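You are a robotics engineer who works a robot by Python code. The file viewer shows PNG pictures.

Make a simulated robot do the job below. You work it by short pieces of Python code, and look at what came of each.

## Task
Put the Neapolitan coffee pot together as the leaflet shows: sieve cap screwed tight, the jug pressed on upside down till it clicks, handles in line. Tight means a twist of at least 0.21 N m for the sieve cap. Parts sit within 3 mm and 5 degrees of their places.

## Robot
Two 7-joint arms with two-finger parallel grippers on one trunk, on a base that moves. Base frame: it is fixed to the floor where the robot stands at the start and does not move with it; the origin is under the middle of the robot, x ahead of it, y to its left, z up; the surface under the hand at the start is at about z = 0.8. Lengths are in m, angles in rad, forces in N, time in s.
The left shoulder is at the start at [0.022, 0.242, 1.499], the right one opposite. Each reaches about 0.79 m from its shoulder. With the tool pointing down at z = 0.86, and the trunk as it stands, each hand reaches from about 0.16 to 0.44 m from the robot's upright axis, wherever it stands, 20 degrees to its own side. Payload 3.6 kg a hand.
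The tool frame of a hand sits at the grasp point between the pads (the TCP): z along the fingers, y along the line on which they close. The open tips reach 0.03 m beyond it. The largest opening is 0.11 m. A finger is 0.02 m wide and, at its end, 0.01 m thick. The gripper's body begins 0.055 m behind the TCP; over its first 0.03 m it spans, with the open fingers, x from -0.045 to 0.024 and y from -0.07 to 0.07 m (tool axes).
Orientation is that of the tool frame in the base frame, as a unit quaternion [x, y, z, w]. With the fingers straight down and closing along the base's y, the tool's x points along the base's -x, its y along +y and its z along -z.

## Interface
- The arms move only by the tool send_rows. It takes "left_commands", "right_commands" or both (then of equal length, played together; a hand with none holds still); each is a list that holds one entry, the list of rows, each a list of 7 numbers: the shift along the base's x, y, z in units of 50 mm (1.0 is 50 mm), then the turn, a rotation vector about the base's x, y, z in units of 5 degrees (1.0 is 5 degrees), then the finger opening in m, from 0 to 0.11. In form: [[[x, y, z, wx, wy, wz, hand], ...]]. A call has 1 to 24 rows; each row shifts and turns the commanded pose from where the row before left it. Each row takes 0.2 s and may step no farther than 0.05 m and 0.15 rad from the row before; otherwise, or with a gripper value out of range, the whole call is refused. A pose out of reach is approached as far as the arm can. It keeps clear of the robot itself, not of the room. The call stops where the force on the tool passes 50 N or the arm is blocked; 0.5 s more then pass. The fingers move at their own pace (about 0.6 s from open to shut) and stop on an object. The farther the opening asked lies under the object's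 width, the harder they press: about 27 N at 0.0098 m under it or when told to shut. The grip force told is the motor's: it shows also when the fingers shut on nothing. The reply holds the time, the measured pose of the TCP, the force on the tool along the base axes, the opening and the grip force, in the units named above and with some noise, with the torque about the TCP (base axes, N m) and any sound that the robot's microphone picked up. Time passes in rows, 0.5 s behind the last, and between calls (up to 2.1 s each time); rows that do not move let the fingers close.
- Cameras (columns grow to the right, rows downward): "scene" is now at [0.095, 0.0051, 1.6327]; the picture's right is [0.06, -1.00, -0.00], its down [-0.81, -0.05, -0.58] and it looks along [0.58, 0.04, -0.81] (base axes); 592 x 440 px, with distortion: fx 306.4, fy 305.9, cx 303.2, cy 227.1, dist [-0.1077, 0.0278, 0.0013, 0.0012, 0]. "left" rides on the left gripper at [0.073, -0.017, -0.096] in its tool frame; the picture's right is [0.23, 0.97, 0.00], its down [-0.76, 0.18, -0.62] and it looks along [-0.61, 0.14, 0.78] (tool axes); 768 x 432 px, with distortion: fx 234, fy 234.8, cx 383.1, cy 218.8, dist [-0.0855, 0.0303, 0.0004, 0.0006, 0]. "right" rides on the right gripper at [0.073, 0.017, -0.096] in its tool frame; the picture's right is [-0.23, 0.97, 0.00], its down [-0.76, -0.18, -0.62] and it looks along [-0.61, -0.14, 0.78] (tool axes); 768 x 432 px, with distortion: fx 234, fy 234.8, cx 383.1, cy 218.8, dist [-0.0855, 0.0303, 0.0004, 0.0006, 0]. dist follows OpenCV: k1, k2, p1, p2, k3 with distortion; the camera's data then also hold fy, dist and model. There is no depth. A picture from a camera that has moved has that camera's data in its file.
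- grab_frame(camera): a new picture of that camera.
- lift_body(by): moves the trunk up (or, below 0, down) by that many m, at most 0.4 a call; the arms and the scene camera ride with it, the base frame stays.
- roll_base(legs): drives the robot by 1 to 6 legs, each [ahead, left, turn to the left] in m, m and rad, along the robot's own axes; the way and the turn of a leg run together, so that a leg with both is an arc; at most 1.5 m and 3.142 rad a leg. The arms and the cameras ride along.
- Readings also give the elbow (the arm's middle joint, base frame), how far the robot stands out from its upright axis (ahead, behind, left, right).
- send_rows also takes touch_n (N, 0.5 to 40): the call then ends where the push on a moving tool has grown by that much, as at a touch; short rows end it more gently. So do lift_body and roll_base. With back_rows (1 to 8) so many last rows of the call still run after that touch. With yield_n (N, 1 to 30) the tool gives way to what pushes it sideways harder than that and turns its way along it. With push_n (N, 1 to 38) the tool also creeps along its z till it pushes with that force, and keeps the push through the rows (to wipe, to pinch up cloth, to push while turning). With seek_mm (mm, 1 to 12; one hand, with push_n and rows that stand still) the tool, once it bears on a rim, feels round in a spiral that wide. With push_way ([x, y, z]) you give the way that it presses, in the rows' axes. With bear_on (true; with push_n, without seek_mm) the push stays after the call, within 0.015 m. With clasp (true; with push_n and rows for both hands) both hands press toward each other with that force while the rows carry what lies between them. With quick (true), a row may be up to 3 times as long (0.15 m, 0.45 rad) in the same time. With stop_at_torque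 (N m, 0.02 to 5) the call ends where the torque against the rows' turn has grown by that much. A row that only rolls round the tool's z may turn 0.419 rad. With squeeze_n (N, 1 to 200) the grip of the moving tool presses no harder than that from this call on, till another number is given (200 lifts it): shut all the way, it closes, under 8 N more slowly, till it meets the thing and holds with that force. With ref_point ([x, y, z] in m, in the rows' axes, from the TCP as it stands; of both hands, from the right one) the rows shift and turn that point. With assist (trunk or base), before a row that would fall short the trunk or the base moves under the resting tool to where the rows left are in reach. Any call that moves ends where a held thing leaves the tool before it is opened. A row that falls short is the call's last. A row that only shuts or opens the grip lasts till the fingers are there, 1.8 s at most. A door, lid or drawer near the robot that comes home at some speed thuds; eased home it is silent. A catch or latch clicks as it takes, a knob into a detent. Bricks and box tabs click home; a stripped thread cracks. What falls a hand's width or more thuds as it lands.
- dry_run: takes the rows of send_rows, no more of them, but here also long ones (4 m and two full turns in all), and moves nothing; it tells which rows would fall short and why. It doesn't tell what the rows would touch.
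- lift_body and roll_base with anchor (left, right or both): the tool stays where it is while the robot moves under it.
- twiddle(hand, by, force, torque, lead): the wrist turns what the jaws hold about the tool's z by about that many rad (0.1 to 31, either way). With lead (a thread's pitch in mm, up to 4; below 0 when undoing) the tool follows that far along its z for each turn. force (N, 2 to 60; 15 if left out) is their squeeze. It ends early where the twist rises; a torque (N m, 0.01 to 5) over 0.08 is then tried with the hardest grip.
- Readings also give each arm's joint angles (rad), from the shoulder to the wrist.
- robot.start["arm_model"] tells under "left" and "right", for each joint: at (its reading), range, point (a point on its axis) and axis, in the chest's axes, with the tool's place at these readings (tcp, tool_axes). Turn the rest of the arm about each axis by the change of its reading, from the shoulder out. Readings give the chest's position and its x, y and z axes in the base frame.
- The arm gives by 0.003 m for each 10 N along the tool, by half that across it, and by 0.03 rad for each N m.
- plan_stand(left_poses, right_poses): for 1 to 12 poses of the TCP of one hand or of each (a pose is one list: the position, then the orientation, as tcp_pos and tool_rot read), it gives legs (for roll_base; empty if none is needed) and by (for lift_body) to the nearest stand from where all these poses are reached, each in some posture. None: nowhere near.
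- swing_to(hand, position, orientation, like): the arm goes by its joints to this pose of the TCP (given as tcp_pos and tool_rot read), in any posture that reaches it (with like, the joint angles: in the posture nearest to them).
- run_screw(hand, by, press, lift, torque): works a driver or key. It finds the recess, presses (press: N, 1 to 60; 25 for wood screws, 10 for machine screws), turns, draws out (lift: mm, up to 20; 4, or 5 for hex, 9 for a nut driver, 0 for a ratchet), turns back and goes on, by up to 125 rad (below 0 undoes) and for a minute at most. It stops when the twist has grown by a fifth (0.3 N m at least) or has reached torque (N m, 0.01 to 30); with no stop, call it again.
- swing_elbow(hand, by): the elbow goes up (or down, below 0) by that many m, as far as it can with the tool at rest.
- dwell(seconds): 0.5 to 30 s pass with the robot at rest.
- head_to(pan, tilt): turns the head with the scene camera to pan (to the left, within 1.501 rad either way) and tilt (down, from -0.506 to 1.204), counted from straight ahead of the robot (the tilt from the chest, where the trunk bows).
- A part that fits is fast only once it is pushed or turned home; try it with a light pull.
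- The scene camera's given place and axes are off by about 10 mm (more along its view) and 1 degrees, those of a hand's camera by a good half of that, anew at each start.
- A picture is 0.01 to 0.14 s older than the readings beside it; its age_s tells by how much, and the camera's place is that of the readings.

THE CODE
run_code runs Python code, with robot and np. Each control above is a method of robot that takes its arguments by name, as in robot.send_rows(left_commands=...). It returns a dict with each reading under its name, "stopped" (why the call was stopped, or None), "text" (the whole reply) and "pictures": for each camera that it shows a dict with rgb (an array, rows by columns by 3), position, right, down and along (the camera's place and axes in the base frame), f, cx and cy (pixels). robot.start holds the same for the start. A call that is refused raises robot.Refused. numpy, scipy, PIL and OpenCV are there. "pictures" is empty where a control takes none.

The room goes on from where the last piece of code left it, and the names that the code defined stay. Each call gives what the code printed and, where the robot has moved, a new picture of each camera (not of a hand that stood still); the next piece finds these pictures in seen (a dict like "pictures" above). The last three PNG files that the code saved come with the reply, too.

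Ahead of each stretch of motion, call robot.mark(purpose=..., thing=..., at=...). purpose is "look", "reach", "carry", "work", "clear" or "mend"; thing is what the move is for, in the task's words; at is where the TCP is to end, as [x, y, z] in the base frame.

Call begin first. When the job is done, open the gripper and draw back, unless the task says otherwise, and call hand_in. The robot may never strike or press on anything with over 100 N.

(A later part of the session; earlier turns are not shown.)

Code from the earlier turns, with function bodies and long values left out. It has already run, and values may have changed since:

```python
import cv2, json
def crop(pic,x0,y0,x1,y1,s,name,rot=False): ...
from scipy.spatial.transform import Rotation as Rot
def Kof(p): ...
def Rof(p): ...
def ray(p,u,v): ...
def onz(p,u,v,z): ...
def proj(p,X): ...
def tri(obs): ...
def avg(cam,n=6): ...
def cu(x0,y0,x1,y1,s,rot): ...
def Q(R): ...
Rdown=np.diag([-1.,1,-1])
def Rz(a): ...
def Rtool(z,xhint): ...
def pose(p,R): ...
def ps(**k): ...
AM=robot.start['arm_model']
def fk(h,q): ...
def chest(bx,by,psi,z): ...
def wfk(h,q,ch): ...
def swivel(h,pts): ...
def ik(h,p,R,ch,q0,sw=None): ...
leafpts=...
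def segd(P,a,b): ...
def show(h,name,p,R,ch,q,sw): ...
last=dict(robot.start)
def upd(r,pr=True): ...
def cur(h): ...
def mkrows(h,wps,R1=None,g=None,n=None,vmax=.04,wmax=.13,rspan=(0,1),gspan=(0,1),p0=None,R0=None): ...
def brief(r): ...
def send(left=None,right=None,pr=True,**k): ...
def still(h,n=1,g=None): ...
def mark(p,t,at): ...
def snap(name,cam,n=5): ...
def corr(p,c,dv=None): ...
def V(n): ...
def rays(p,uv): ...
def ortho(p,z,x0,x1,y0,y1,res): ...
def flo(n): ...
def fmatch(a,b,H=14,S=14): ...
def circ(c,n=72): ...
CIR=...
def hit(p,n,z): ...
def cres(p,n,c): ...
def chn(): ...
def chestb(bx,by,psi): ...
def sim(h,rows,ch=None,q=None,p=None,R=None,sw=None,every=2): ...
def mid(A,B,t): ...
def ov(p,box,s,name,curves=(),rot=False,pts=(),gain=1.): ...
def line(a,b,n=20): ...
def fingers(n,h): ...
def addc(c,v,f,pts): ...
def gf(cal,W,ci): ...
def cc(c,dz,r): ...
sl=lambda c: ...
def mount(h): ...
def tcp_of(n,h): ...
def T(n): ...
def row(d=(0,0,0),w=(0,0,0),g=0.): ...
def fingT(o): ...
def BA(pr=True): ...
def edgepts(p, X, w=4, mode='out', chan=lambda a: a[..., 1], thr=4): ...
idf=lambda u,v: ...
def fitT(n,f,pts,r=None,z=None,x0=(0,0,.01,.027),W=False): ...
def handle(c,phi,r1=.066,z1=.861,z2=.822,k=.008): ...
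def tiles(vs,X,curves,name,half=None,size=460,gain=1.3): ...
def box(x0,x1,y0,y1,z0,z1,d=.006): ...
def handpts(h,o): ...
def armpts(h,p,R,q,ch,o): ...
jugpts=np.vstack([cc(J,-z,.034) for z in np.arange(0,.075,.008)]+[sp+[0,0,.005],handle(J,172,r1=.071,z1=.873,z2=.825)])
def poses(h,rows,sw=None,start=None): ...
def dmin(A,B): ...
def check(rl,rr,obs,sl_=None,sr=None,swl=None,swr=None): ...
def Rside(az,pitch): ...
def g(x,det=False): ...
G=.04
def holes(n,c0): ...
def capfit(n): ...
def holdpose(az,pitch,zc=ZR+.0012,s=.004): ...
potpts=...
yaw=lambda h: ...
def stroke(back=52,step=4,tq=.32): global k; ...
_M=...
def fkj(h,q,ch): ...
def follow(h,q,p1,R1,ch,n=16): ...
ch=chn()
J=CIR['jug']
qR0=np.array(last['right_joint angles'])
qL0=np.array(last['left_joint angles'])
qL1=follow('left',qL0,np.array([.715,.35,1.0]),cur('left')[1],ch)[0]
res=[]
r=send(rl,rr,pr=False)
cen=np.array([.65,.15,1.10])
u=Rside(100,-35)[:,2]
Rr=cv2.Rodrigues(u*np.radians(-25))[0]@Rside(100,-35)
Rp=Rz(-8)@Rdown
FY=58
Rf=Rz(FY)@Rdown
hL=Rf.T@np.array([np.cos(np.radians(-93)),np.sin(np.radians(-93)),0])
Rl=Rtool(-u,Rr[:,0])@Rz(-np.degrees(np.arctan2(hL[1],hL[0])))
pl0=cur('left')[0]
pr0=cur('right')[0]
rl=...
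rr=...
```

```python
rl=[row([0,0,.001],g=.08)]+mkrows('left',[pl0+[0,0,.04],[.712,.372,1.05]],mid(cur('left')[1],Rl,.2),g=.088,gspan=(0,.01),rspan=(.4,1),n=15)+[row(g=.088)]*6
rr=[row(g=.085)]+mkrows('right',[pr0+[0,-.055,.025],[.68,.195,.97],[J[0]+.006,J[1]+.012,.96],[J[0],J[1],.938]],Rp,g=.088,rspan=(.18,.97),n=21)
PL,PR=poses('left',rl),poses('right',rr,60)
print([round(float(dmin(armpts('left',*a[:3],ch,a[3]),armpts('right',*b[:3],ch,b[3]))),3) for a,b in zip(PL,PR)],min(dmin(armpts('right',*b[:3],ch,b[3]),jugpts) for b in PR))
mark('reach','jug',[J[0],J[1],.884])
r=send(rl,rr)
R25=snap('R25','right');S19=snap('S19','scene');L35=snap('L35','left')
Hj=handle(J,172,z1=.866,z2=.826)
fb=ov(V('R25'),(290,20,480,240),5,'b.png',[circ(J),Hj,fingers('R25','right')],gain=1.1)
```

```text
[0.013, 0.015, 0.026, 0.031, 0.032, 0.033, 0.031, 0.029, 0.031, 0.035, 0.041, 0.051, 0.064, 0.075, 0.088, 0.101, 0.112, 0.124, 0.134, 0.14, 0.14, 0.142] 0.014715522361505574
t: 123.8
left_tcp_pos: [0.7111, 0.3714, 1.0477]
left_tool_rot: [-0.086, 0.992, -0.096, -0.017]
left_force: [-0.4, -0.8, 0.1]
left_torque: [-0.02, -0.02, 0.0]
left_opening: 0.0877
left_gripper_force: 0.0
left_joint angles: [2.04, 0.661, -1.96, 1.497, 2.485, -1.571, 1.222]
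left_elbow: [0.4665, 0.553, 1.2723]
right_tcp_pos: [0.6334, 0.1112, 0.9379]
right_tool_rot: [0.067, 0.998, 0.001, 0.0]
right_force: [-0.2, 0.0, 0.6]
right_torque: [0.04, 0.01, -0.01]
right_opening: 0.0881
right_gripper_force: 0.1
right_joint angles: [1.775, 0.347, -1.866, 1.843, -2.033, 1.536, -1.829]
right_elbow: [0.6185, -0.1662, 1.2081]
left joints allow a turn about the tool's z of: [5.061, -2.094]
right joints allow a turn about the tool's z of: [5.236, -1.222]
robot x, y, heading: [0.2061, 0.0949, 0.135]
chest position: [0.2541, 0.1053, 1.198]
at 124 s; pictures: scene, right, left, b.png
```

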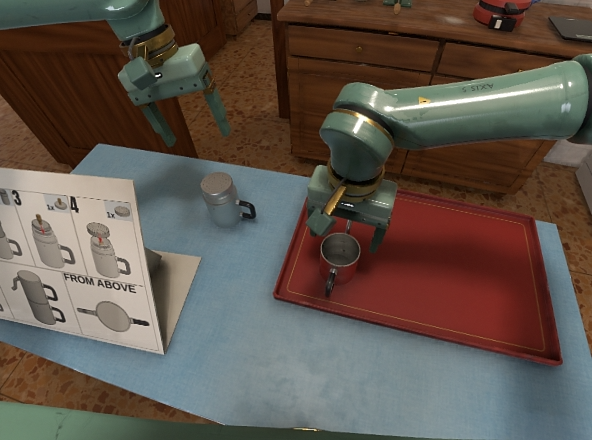

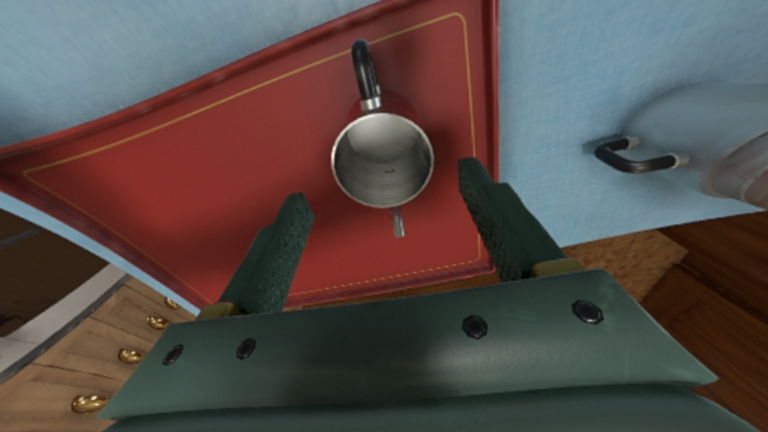

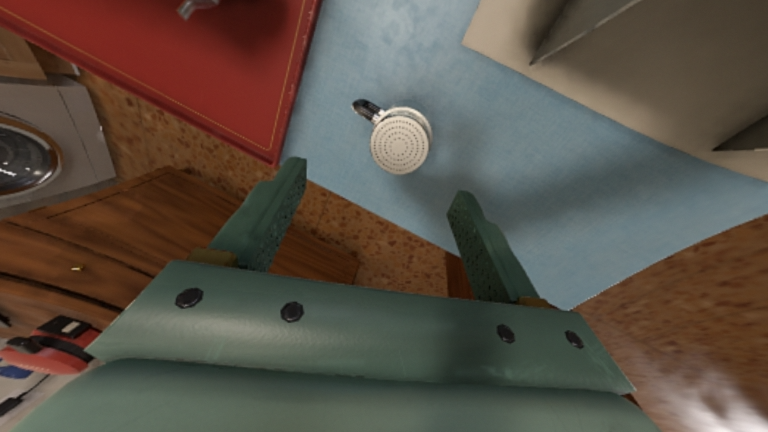

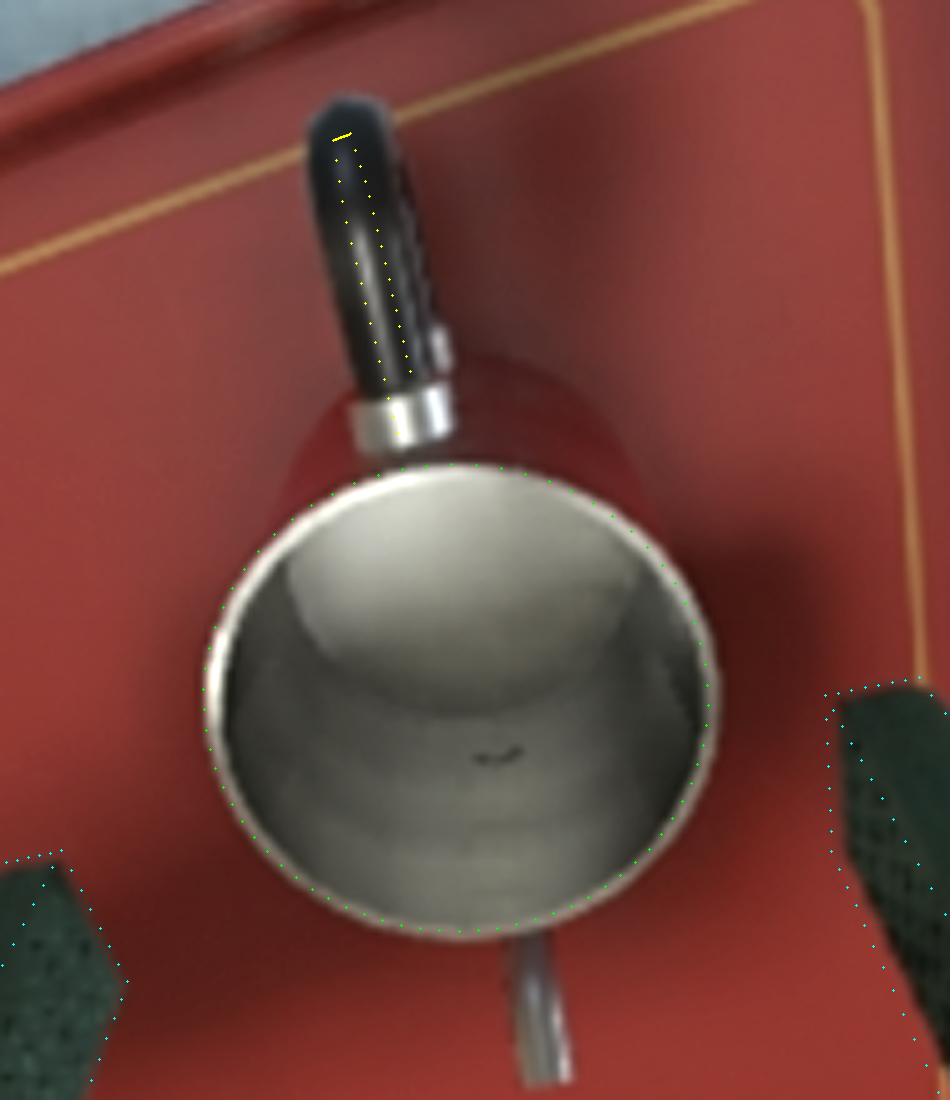

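```python
pc=edgepts(V('R25'),circ(J),4,'ridge');jT=fitT('R25',idf,pc,r=.0332,x0=(0,0,.056,.033))
p0,R=cur('right');tg=p0+R@(jT[:3]+[0,0,.001])
r=send(right=mkrows('right',[tg+[0,0,.032],tg],Rp,g=.082,vmax=.018)+[row(g=.05)]*2,pr=False);print(r['right_tcp_pos'],r['right_force'],r['right_torque'],r['right_opening'],r['stopped'])
R26=snap('R26','right')
pc=edgepts(T('R26'),circ([0,0,-.001,.0332]),6,'ridge');jT=fitT('R26',idf,pc,r=.0332,x0=(0,0,0,.033))
fb=ov(T('R26'),(270,20,500,300),4,'b.png',[circ(jT),handle(jT,0,z1=jT[2]+.0155,z2=jT[2]+.0555),cc(jT,.074,.034)],gain=1.1)
```

```text
R25 [0.0013 0.0021 0.057  0.0332] med 0.11 max 0.6
[0.6314, 0.1137, 0.8801] [-0.3, -1.1, -0.5] [-0.01, -0.02, -0.02] 0.0676 None
R26 [-0.0005  0.0006 -0.0003  0.0332] med 0.21 max 2.3
at 126 s; pictures: scene, right, b.png
```

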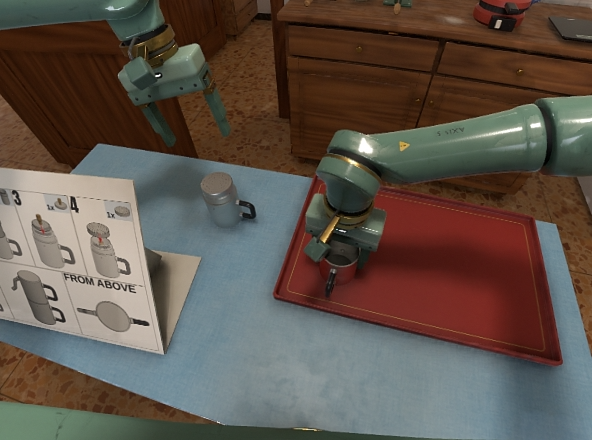

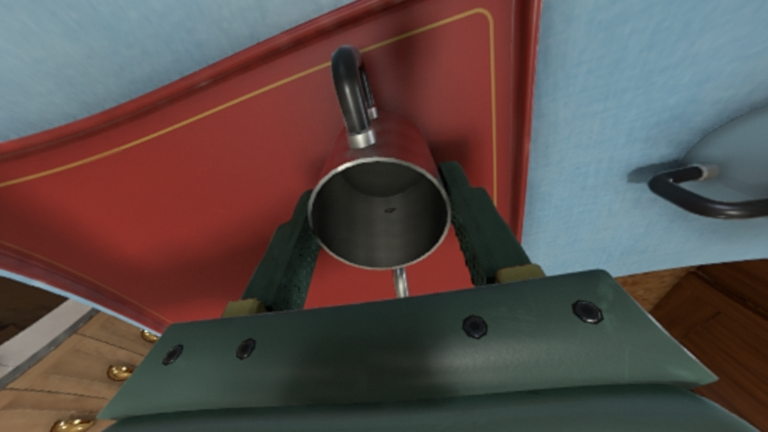

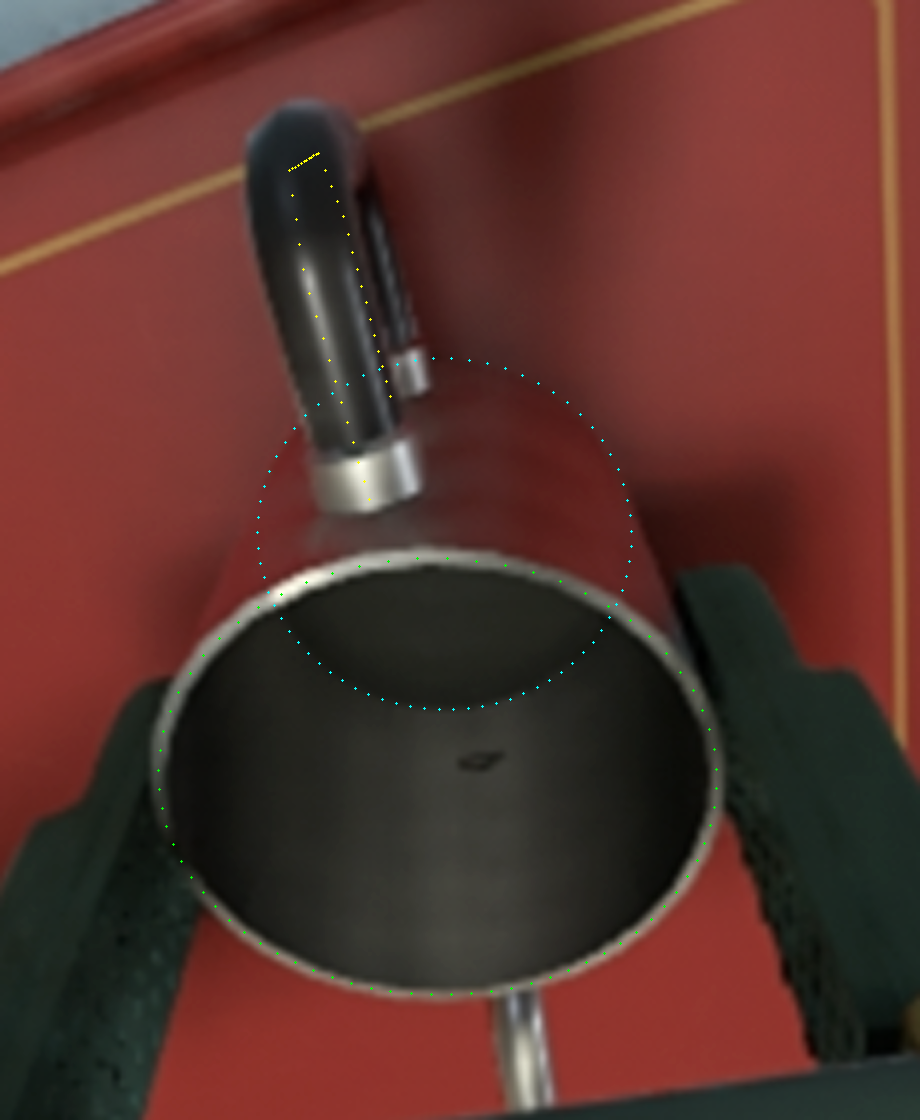

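```python
HJ=.073
def jugmodel(phi=0):  # rim at the origin, base at +z, handle along +x
    spout=np.vstack([line([-.034,0,.061],[-.05,0,.055],5),line([-.05,0,.055],[-.056,0,.02],8),line([-.056,0,.02],[-.074,0,.005],5)])
    return np.vstack([circ([0,0,z,.034],36) for z in np.linspace(0,HJ,10)]+[handle([0,0],0,r1=.071,z1=.0105,z2=.0605),spout])@Rz(phi).T
JM=jugmodel()
pR=cen-u*.037;base=pR+u*HJ;pLpre=base+u*.058
pr0=cur('right')[0]
rr=mkrows('right',[pr0+[0,0,.045],[.645,.10,1.01],pR],Rr,rspan=(.15,1),n=24)
rl=[row(g=.088)]*8+mkrows('left',[[.685,.315,1.13],pLpre],Rl,g=.088,n=16)
print(np.linalg.norm(np.array(rr)[:,3:6],axis=1).max()*5,np.linalg.norm(np.array(rl)[:,3:6],axis=1).max()*5)
PL,PR=poses('left',rl),poses('right',rr,50)
for a,b in zip(PL[::2]+PL[-1:],PR[::2]+PR[-1:]):
    A=armpts('left',*a[:3],ch,a[3]);B=armpts('right',*b[:3],ch,.068);Jw=JM@b[1].T+b[0]
    print('LR %.3f Ljug %.3f jugz %.3f Rz %.3f Lleaf %.3f e %.3f %.3f'%(dmin(A,B),dmin(A,Jw),Jw[:,2].min(),B[:,2].min(),dmin(A,leafpts),a[4],b[4]),np.round(a[2],1),np.round(b[2],1))
A=handpts('left',.088)@Rl.T+base-u*.004;print('at take',dmin(A,handpts('right',.068)@Rr.T+pR),dmin(A,JM@Rr.T+pR))
print(robot.dry_run(left_commands=[rl],right_commands=[rr])['text'])
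```

```text
6.825344876311758 3.8658533052100634
LR 0.148 Ljug 0.230 jugz 0.811 Rz 0.854 Lleaf 0.107 e 0.000 0.000 [ 2.   0.7 -2.   1.5  2.5 -1.6  1.2] [ 1.6  0.3 -1.9  1.8 -2.1  1.5 -1.8]
LR 0.146 Ljug 0.220 jugz 0.827 Rz 0.870 Lleaf 0.107 e 0.000 0.000 [ 2.   0.7 -2.   1.5  2.5 -1.6  1.2] [ 1.6  0.3 -1.8  1.8 -2.2  1.6 -1.9]
LR 0.149 Ljug 0.209 jugz 0.843 Rz 0.885 Lleaf 0.107 e 0.000 0.000 [ 2.   0.7 -2.   1.5  2.5 -1.6  1.2] [ 1.6  0.4 -1.7  1.8 -2.2  1.6 -1.9]
LR 0.160 Ljug 0.199 jugz 0.857 Rz 0.896 Lleaf 0.107 e 0.000 0.000 [ 2.   0.7 -2.   1.5  2.5 -1.6  1.2] [ 1.5  0.5 -1.6  1.8 -2.   1.5 -2. ]
LR 0.171 Ljug 0.193 jugz 0.875 Rz 0.909 Lleaf 0.110 e 0.000 0.000 [ 2.   0.7 -2.   1.5  2.5 -1.6  1.2] [ 1.4  0.6 -1.5  1.8 -1.8  1.4 -2. ]
LR 0.171 Ljug 0.189 jugz 0.897 Rz 0.924 Lleaf 0.125 e 0.000 0.000 [ 2.1  0.7 -2.   1.5  2.6 -1.5  1.3] [ 1.3  0.7 -1.4  1.8 -1.6  1.3 -2.1]
LR 0.167 Ljug 0.178 jugz 0.923 Rz 0.942 Lleaf 0.120 e 0.000 0.000 [ 2.1  0.7 -2.   1.5  2.7 -1.5  1.3] [ 1.2  0.7 -1.2  1.7 -1.4  1.3 -2.3]
LR 0.156 Ljug 0.158 jugz 0.952 Rz 0.952 Lleaf 0.113 e 0.000 0.000 [ 2.2  0.7 -2.   1.6  2.8 -1.4  1.3] [ 1.1  0.7 -1.1  1.7 -1.2  1.3 -2.4]
LR 0.136 Ljug 0.128 jugz 0.967 Rz 0.955 Lleaf 0.105 e 0.000 0.000 [ 2.2  0.8 -2.   1.6  2.8 -1.3  1.4] [ 0.9  0.7 -1.   1.7 -1.   1.2 -2.4]
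LR 0.114 Ljug 0.095 jugz 0.984 Rz 0.956 Lleaf 0.106 e 0.000 0.000 [ 2.2  0.8 -2.   1.7  2.8 -1.1  1.4] [ 0.8  0.7 -0.9  1.7 -0.8  1.2 -2.5]
LR 0.093 Ljug 0.063 jugz 1.003 Rz 0.945 Lleaf 0.110 e 0.000 0.000 [ 2.2  0.8 -2.   1.9  2.8 -1.   1.4] [ 0.8  0.6 -0.9  1.7 -0.7  1.2 -2.6]
LR 0.075 Ljug 0.035 jugz 1.022 Rz 0.927 Lleaf 0.105 e 0.000 0.000 [ 2.2  0.8 -2.   2.   2.8 -0.8  1.5] [ 0.7  0.5 -0.8  1.7 -0.5  1.1 -2.7]
LR 0.071 Ljug 0.030 jugz 1.027 Rz 0.920 Lleaf 0.103 e 0.000 0.000 [ 2.2  0.8 -2.   2.   2.8 -0.7  1.5] [ 0.7  0.5 -0.8  1.7 -0.4  1.1 -2.7]
at take 0.009511507615377926 0.010375948685628088
every row is in reach
at 126 s; pictures: scene
```

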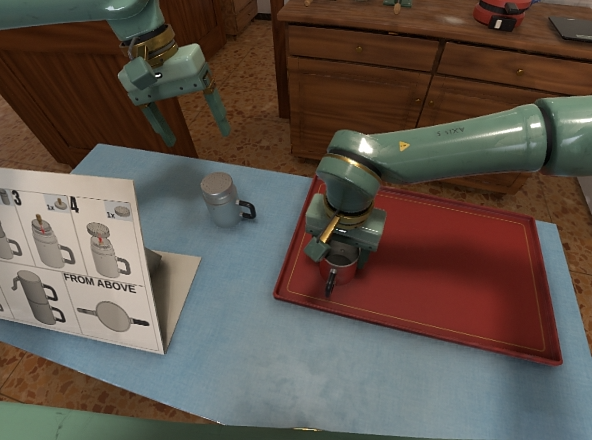

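```python
mark('carry','jug, turned over and passed to the left hand',pR)
r=send(rl,rr)
L36=snap('L36','left');R27=snap('R27','right',3);S20=snap('S20','scene',3)
pr,Rr_,_=tcp_of('R27','right');pl_,Rl_,_=tcp_of('L36','left')
pc=edgepts(T('R27'),circ(jT),4,'ridge');jT2=fitT('R27',idf,pc,r=.0332,x0=(0,0,0,.033))
bT=Rl_.T@(pr+Rr_@(jT2[:3]+[0,0,HJ])-pl_);print('base in left frame',bT,'axis',Rl_.T@Rr_[:,2],'handle',Rl_.T@Rr_[:,0])
toW=lambda X:X@Rr_.T+pr
fa=ov(V('L36'),(280,30,490,250),5,'a.png',[toW(cc(jT2,HJ,.034)),toW(cc(jT2,0,.034)),toW(handle(jT2,1,z1=.0155,z2=.0555)),fingers('L36','left')],gain=1.1)
```

```text
t: 131.1
left_tcp_pos: [0.6374, 0.2255, 1.1527]
left_tool_rot: [-0.344, 0.818, -0.449, -0.107]
left_force: [-0.6, -0.1, -0.1]
left_torque: [0.01, -0.01, -0.01]
left_opening: 0.0877
left_gripper_force: 0.1
left_joint angles: [1.984, 0.876, -1.7, 1.981, 2.55, -0.873, 1.735]
left_elbow: [0.4212, 0.5979, 1.2559]
right_tcp_pos: [0.6559, 0.1198, 1.0797]
right_tool_rot: [0.216, 0.411, 0.702, -0.54]
right_force: [-0.6, -0.2, -0.8]
right_torque: [-0.06, 0.0, -0.02]
right_opening: 0.0676
right_gripper_force: 26.6
right_joint angles: [0.654, 0.518, -0.801, 1.662, -0.468, 1.105, -2.655]
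right_elbow: [0.4864, -0.2434, 0.9632]
left joints allow a turn about the tool's z of: [6.109, -1.571]
right joints allow a turn about the tool's z of: [6.283, -0.698]
robot x, y, heading: [0.2061, 0.0949, 0.135]
chest position: [0.2539, 0.105, 1.1987]
R27 [ 0.0014  0.0008 -0.0017  0.0332] med 0.49 max 4.1
base in left frame [-0.0013 -0.0001  0.0594] axis [ 0.0015  0.0108 -0.9999] handle [ 0.873  -0.4877 -0.004 ]
at 131 s; pictures: scene, right, left, a.png
```

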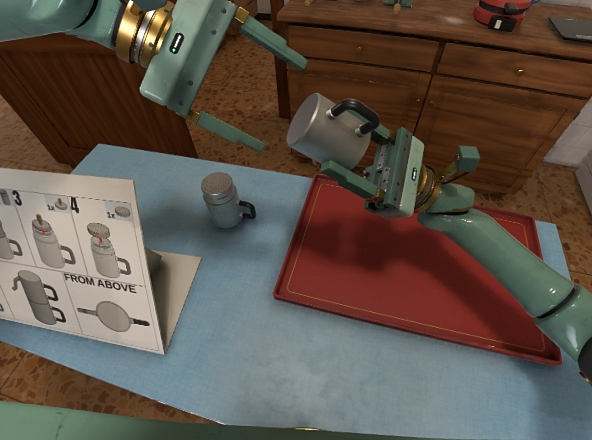

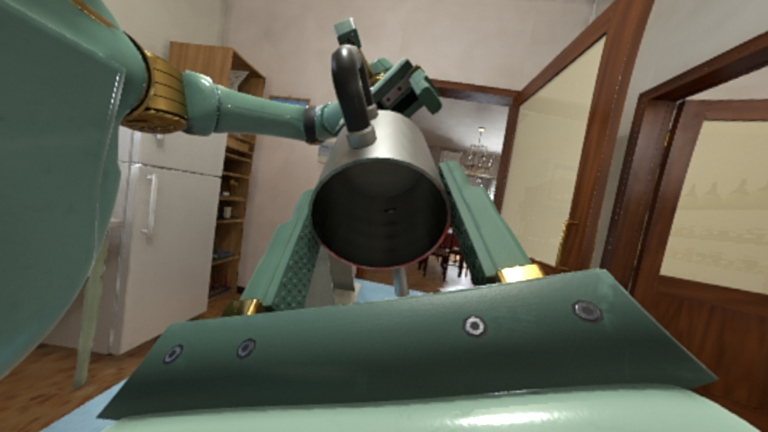

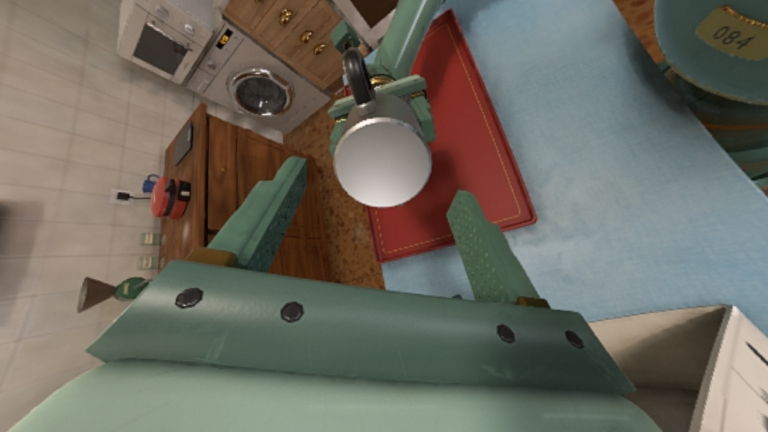

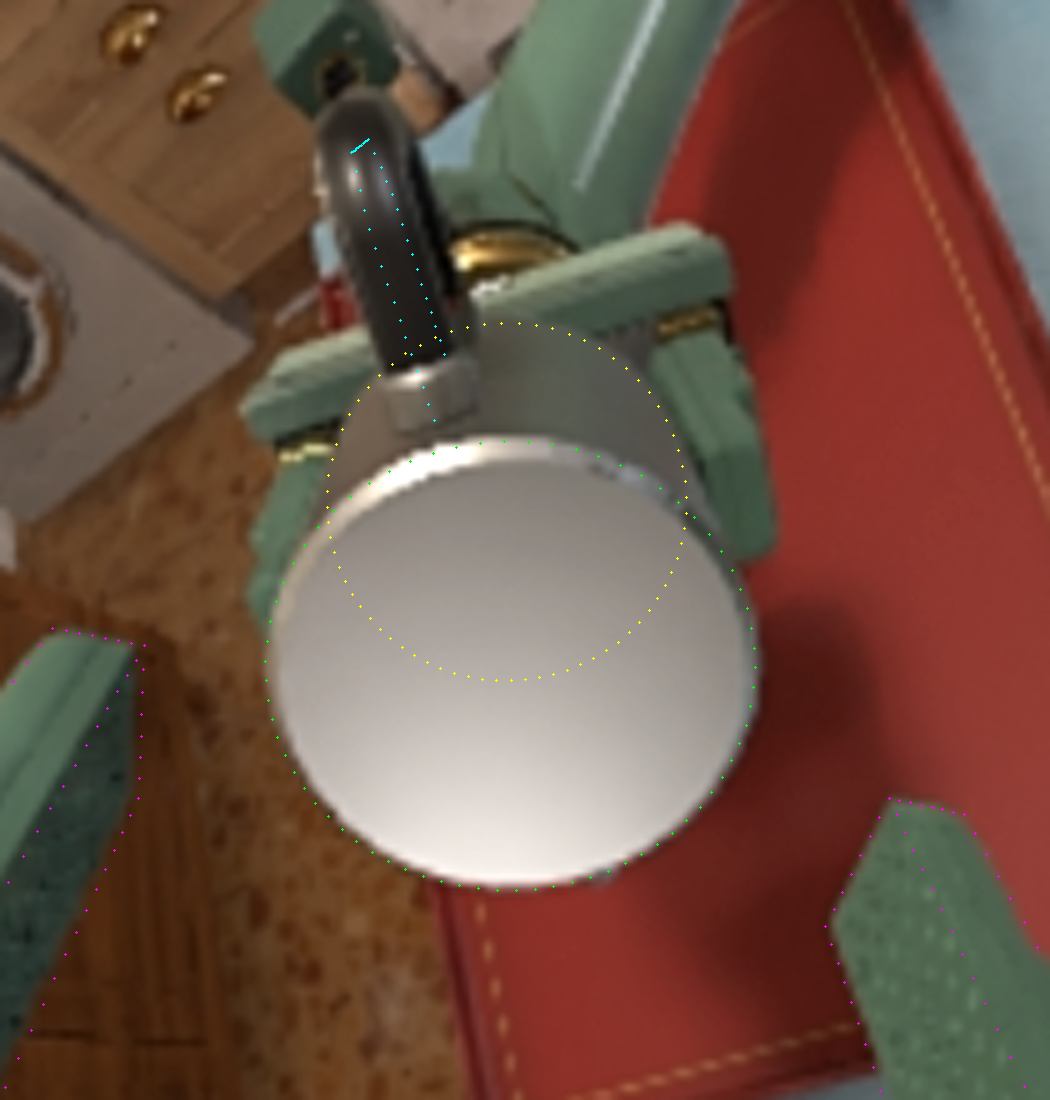

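```python
p0,R=cur('left');tg=p0+R@np.array([-.0012,.0004,.062]);Rt=Rtool(R@[-.0015,-.009,1],R[:,0])
mark('reach','jug, by its base',tg)
r=send(mkrows('left',[tg],Rt,g=.08,vmax=.018)+[row(g=.05)]*2)
L37=snap('L37','left',3)
bT=np.array([0,0,-.004,.034])
fa=ov(T('L37'),(270,20,500,300),4,'a.png',[circ(bT),cc(bT,HJ,.034),handle(bT,-30,z1=bT[2]+.0175,z2=bT[2]+.0575)],gain=1.1)
```

```text
t: 133.4
left_tcp_pos: [0.6463, 0.1746, 1.1184]
left_tool_rot: [-0.344, 0.816, -0.453, -0.104]
left_force: [-1.9, -0.2, -0.8]
left_mean force: [-1.58, -0.07, 0.23]
left_torque: [0.01, 0.01, -0.05]
left_opening: 0.067
left_gripper_force: 26.6
left_joint angles: [1.93, 0.733, -1.749, 1.972, 2.375, -0.693, 1.777]
left_elbow: [0.4616, 0.5689, 1.2502]
right_tcp_pos: [0.6554, 0.1202, 1.0787]
right_tool_rot: [0.217, 0.41, 0.702, -0.539]
right_force: [1.6, 0.0, -1.2]
right_mean force: [1.86, 0.04, -0.69]
right_torque: [-0.02, 0.04, -0.06]
right_opening: 0.0676
right_gripper_force: 27.7
right_joint angles: [0.654, 0.518, -0.801, 1.665, -0.468, 1.098, -2.653]
right_elbow: [0.4797, -0.2465, 0.966]
left joints allow a turn about the tool's z of: [5.411, -1.571]
robot x, y, heading: [0.206, 0.0949, 0.135]
chest position: [0.2539, 0.1051, 1.1987]
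at 133 s; pictures: scene, left, a.png
```

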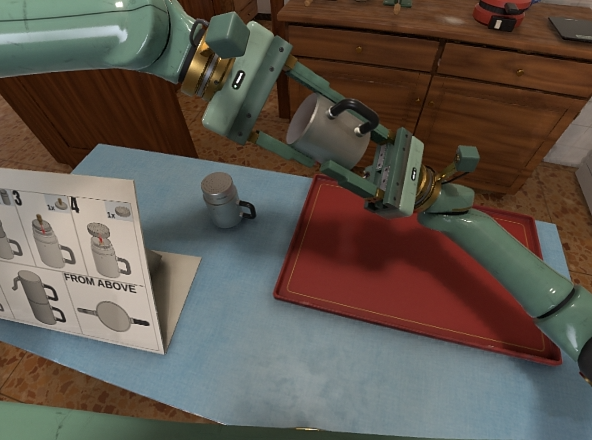

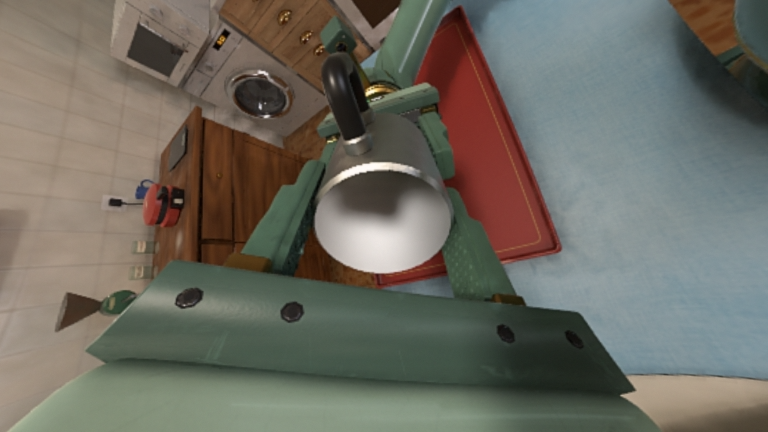

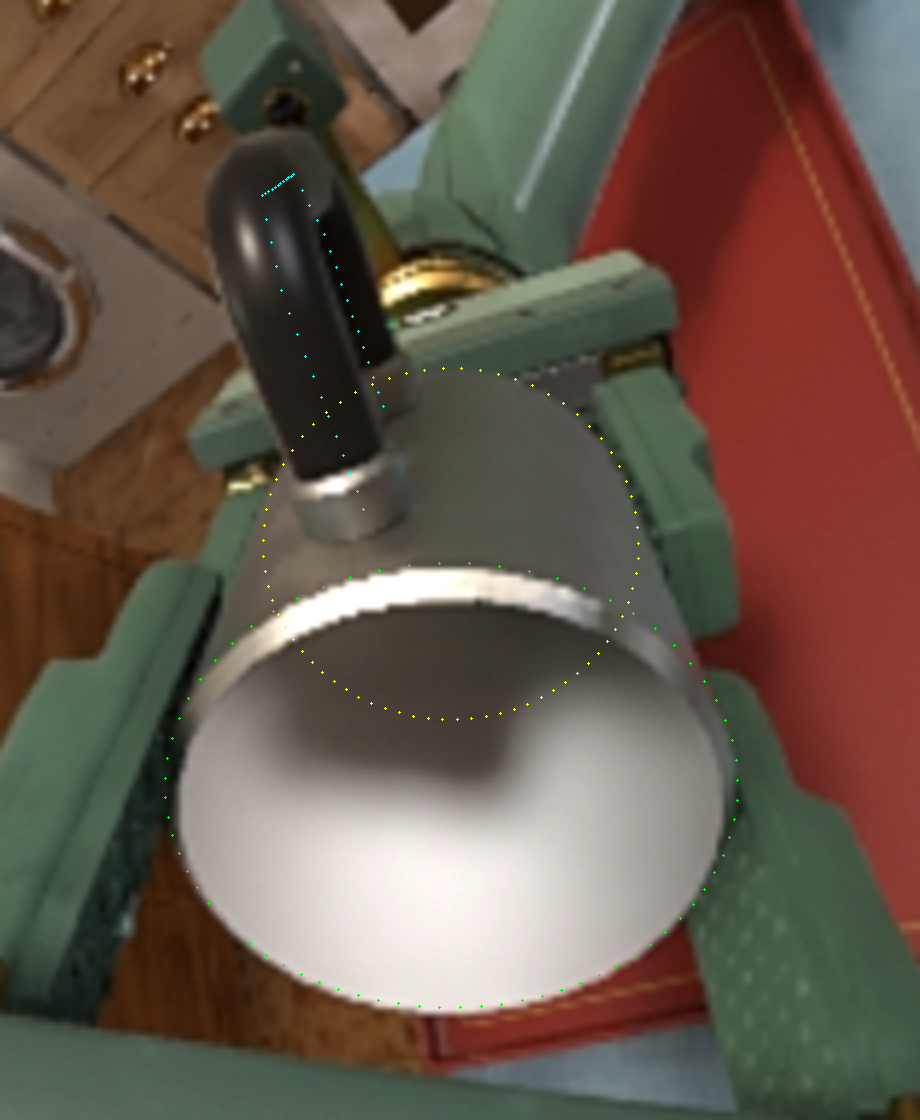

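```python
pc=edgepts(V('L35'),circ([.719,.3665,.906,.0298]),4);c35=fitT('L35',idf,pc,z=.9058,x0=[.719,.3665,.906,.0298],W=True)
C=c35[:2]
Hb=handle(np.r_[C,0,0],-93,z1=.859,z2=.819);tiles(['L35','S20','R25','R26','R24','L34'],Hb,[Hb,circ(c35),cc(c35,-.0285,.0337)],'a.png')
Rf=Rz(56.5)@Rdown;pl0=cur('left')[0];pr0=cur('right')[0]
rl=[row(g=.05)]+mkrows('left',[pl0+u*.04,[.685,.31,1.105],[C[0]-.003,C[1]-.006,1.03],[C[0],C[1],.991]],Rf,rspan=(.15,.85),n=18)
rr=[row(g=.09)]+mkrows('right',[pr0-u*.025,[.68,.12,.99],[.70,.195,.93]],Rside(85,6),g=.09,gspan=(0,.001),rspan=(.15,1),n=18)
PL,PR=poses('left',rl),poses('right',rr,45)
for a,b in zip(PL[::2],PR[::2]):
    A=armpts('left',*a[:3],ch,.068);B=armpts('right',*b[:3],ch,.09);Jw=((JM*[1,1,-1]+[0,0,HJ-.004])@Rz(-30.5).T)@a[1].T+a[0]
    print('LR %.3f Rjug %.3f jugpot %.3f jugleaf %.3f Rz %.3f Lleaf %.3f e %.3f %.3f'%(dmin(A,B),dmin(B,Jw),dmin(Jw,potpts),dmin(Jw,leafpts),B[:,2].min(),dmin(A,leafpts),a[4],b[4]),np.round(b[2],1))
print(robot.dry_run(left_commands=[rl],right_commands=[rr])['text'])
```

```text
L35 [0.7188 0.3647 0.9058 0.0294] med 0.15 max 0.4
LR 0.008 Rjug 0.011 jugpot 0.211 jugleaf 0.198 Rz 0.918 Lleaf 0.113 e 0.000 0.000 [ 0.7  0.5 -0.8  1.7 -0.5  1.1 -2.6]
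LR 0.044 Rjug 0.012 jugpot 0.209 jugleaf 0.186 Rz 0.915 Lleaf 0.112 e 0.000 0.000 [ 0.6  0.5 -0.8  1.7 -0.5  1.1 -2.6]
LR 0.091 Rjug 0.054 jugpot 0.186 jugleaf 0.159 Rz 0.904 Lleaf 0.102 e 0.000 0.000 [ 0.6  0.5 -0.7  1.6 -0.6  1.2 -2.6]
LR 0.116 Rjug 0.080 jugpot 0.151 jugleaf 0.137 Rz 0.895 Lleaf 0.100 e 0.000 0.000 [ 0.6  0.5 -0.7  1.6 -0.7  1.1 -2.5]
LR 0.134 Rjug 0.102 jugpot 0.126 jugleaf 0.126 Rz 0.889 Lleaf 0.102 e 0.000 0.000 [ 0.6  0.5 -0.7  1.6 -0.7  1.1 -2.4]
LR 0.147 Rjug 0.114 jugpot 0.112 jugleaf 0.123 Rz 0.886 Lleaf 0.102 e 0.000 0.000 [ 0.6  0.5 -0.7  1.6 -0.8  1.  -2.2]
LR 0.149 Rjug 0.113 jugpot 0.094 jugleaf 0.118 Rz 0.886 Lleaf 0.102 e 0.000 0.000 [ 0.6  0.5 -0.7  1.6 -0.9  0.9 -2.1]
LR 0.143 Rjug 0.104 jugpot 0.071 jugleaf 0.112 Rz 0.891 Lleaf 0.104 e 0.000 0.000 [ 0.6  0.5 -0.8  1.6 -1.1  0.8 -1.9]
LR 0.126 Rjug 0.090 jugpot 0.039 jugleaf 0.108 Rz 0.892 Lleaf 0.102 e 0.000 0.000 [ 0.6  0.4 -0.8  1.6 -1.3  0.7 -1.6]
LR 0.112 Rjug 0.079 jugpot 0.017 jugleaf 0.104 Rz 0.891 Lleaf 0.095 e 0.000 0.000 [ 0.7  0.4 -0.8  1.5 -1.4  0.7 -1.5]
every row is in reach
at 133 s; pictures: scene, a.png
```

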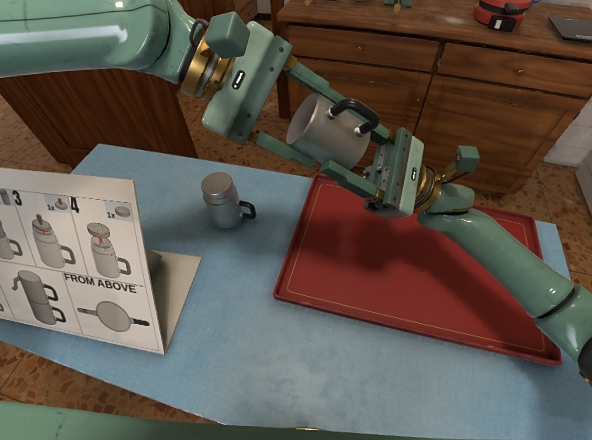

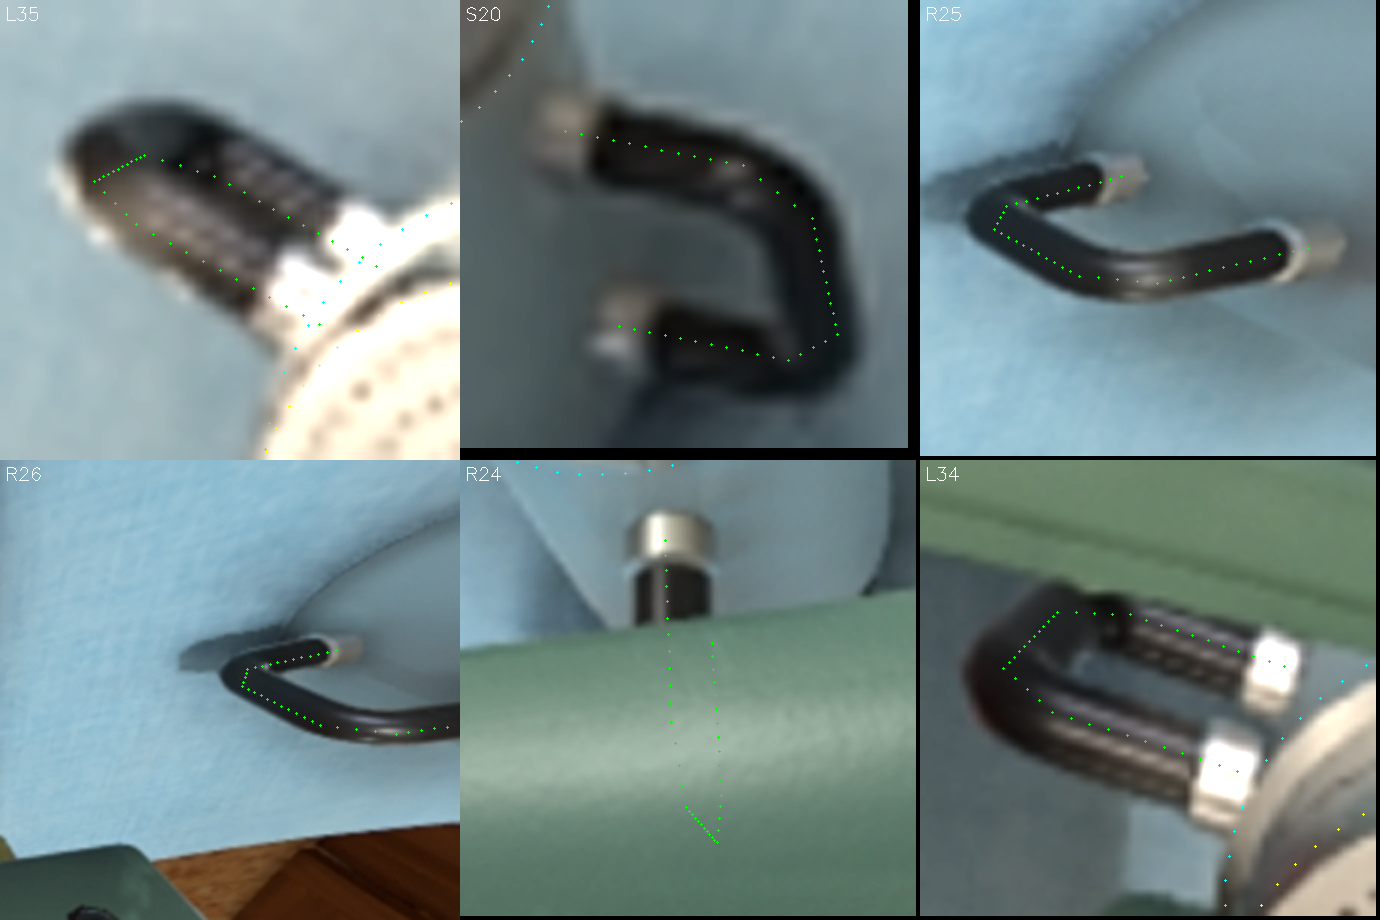

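```python
mark('carry','jug, upside down onto the pot',[C[0],C[1],.947])
r=send(rl,rr)
L38=snap('L38','left');R28=snap('R28','right');S21=snap('S21','scene')
pl_,Rl_,_=tcp_of('L38','left');toW=lambda X:X@Rl_.T+pl_
cv=[toW(cc(bT,HJ,.0338)),toW(handle(bT,-30.5,z1=bT[2]+.0175,z2=bT[2]+.0575)),Hb,circ(c35),cc(c35,-.0285,.0337)]
fa=ov(V('L38'),(290,40,480,200),6,'a.png',cv,gain=1.2)
fb=ov(V('R28'),(320,80,430,240),7,'b.png',cv,gain=1.2)
fc=ov(V('S21'),(175,130,275,240),10,'c.png',cv,gain=1.2)
```

```text
t: 137.9
left_tcp_pos: [0.7184, 0.3659, 0.9895]
left_tool_rot: [-0.473, 0.881, -0.002, -0.001]
left_force: [0.6, -0.7, -1.1]
left_torque: [0.01, 0.02, 0.04]
left_opening: 0.067
left_gripper_force: 27.2
left_joint angles: [2.028, 0.536, -2.121, 1.511, 2.3, -1.442, 2.1]
left_elbow: [0.4893, 0.5214, 1.2697]
right_tcp_pos: [0.7001, 0.196, 0.9304]
right_tool_rot: [0.547, 0.501, 0.494, -0.454]
right_force: [-0.5, 0.1, -0.4]
right_torque: [-0.01, 0.0, -0.01]
right_opening: 0.0896
right_gripper_force: 0.1
right_joint angles: [0.97, 0.541, -1.316, 1.55, -0.592, 0.424, -1.861]
right_elbow: [0.5371, -0.236, 1.0159]
left joints allow a turn about the tool's z of: [5.76, -1.047]
right joints allow a turn about the tool's z of: [6.283, -1.396]
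robot x, y, heading: [0.206, 0.0949, 0.135]
chest position: [0.2542, 0.1052, 1.1983]
at 138 s; pictures: scene, right, left, a.png, b.png, c.png
```

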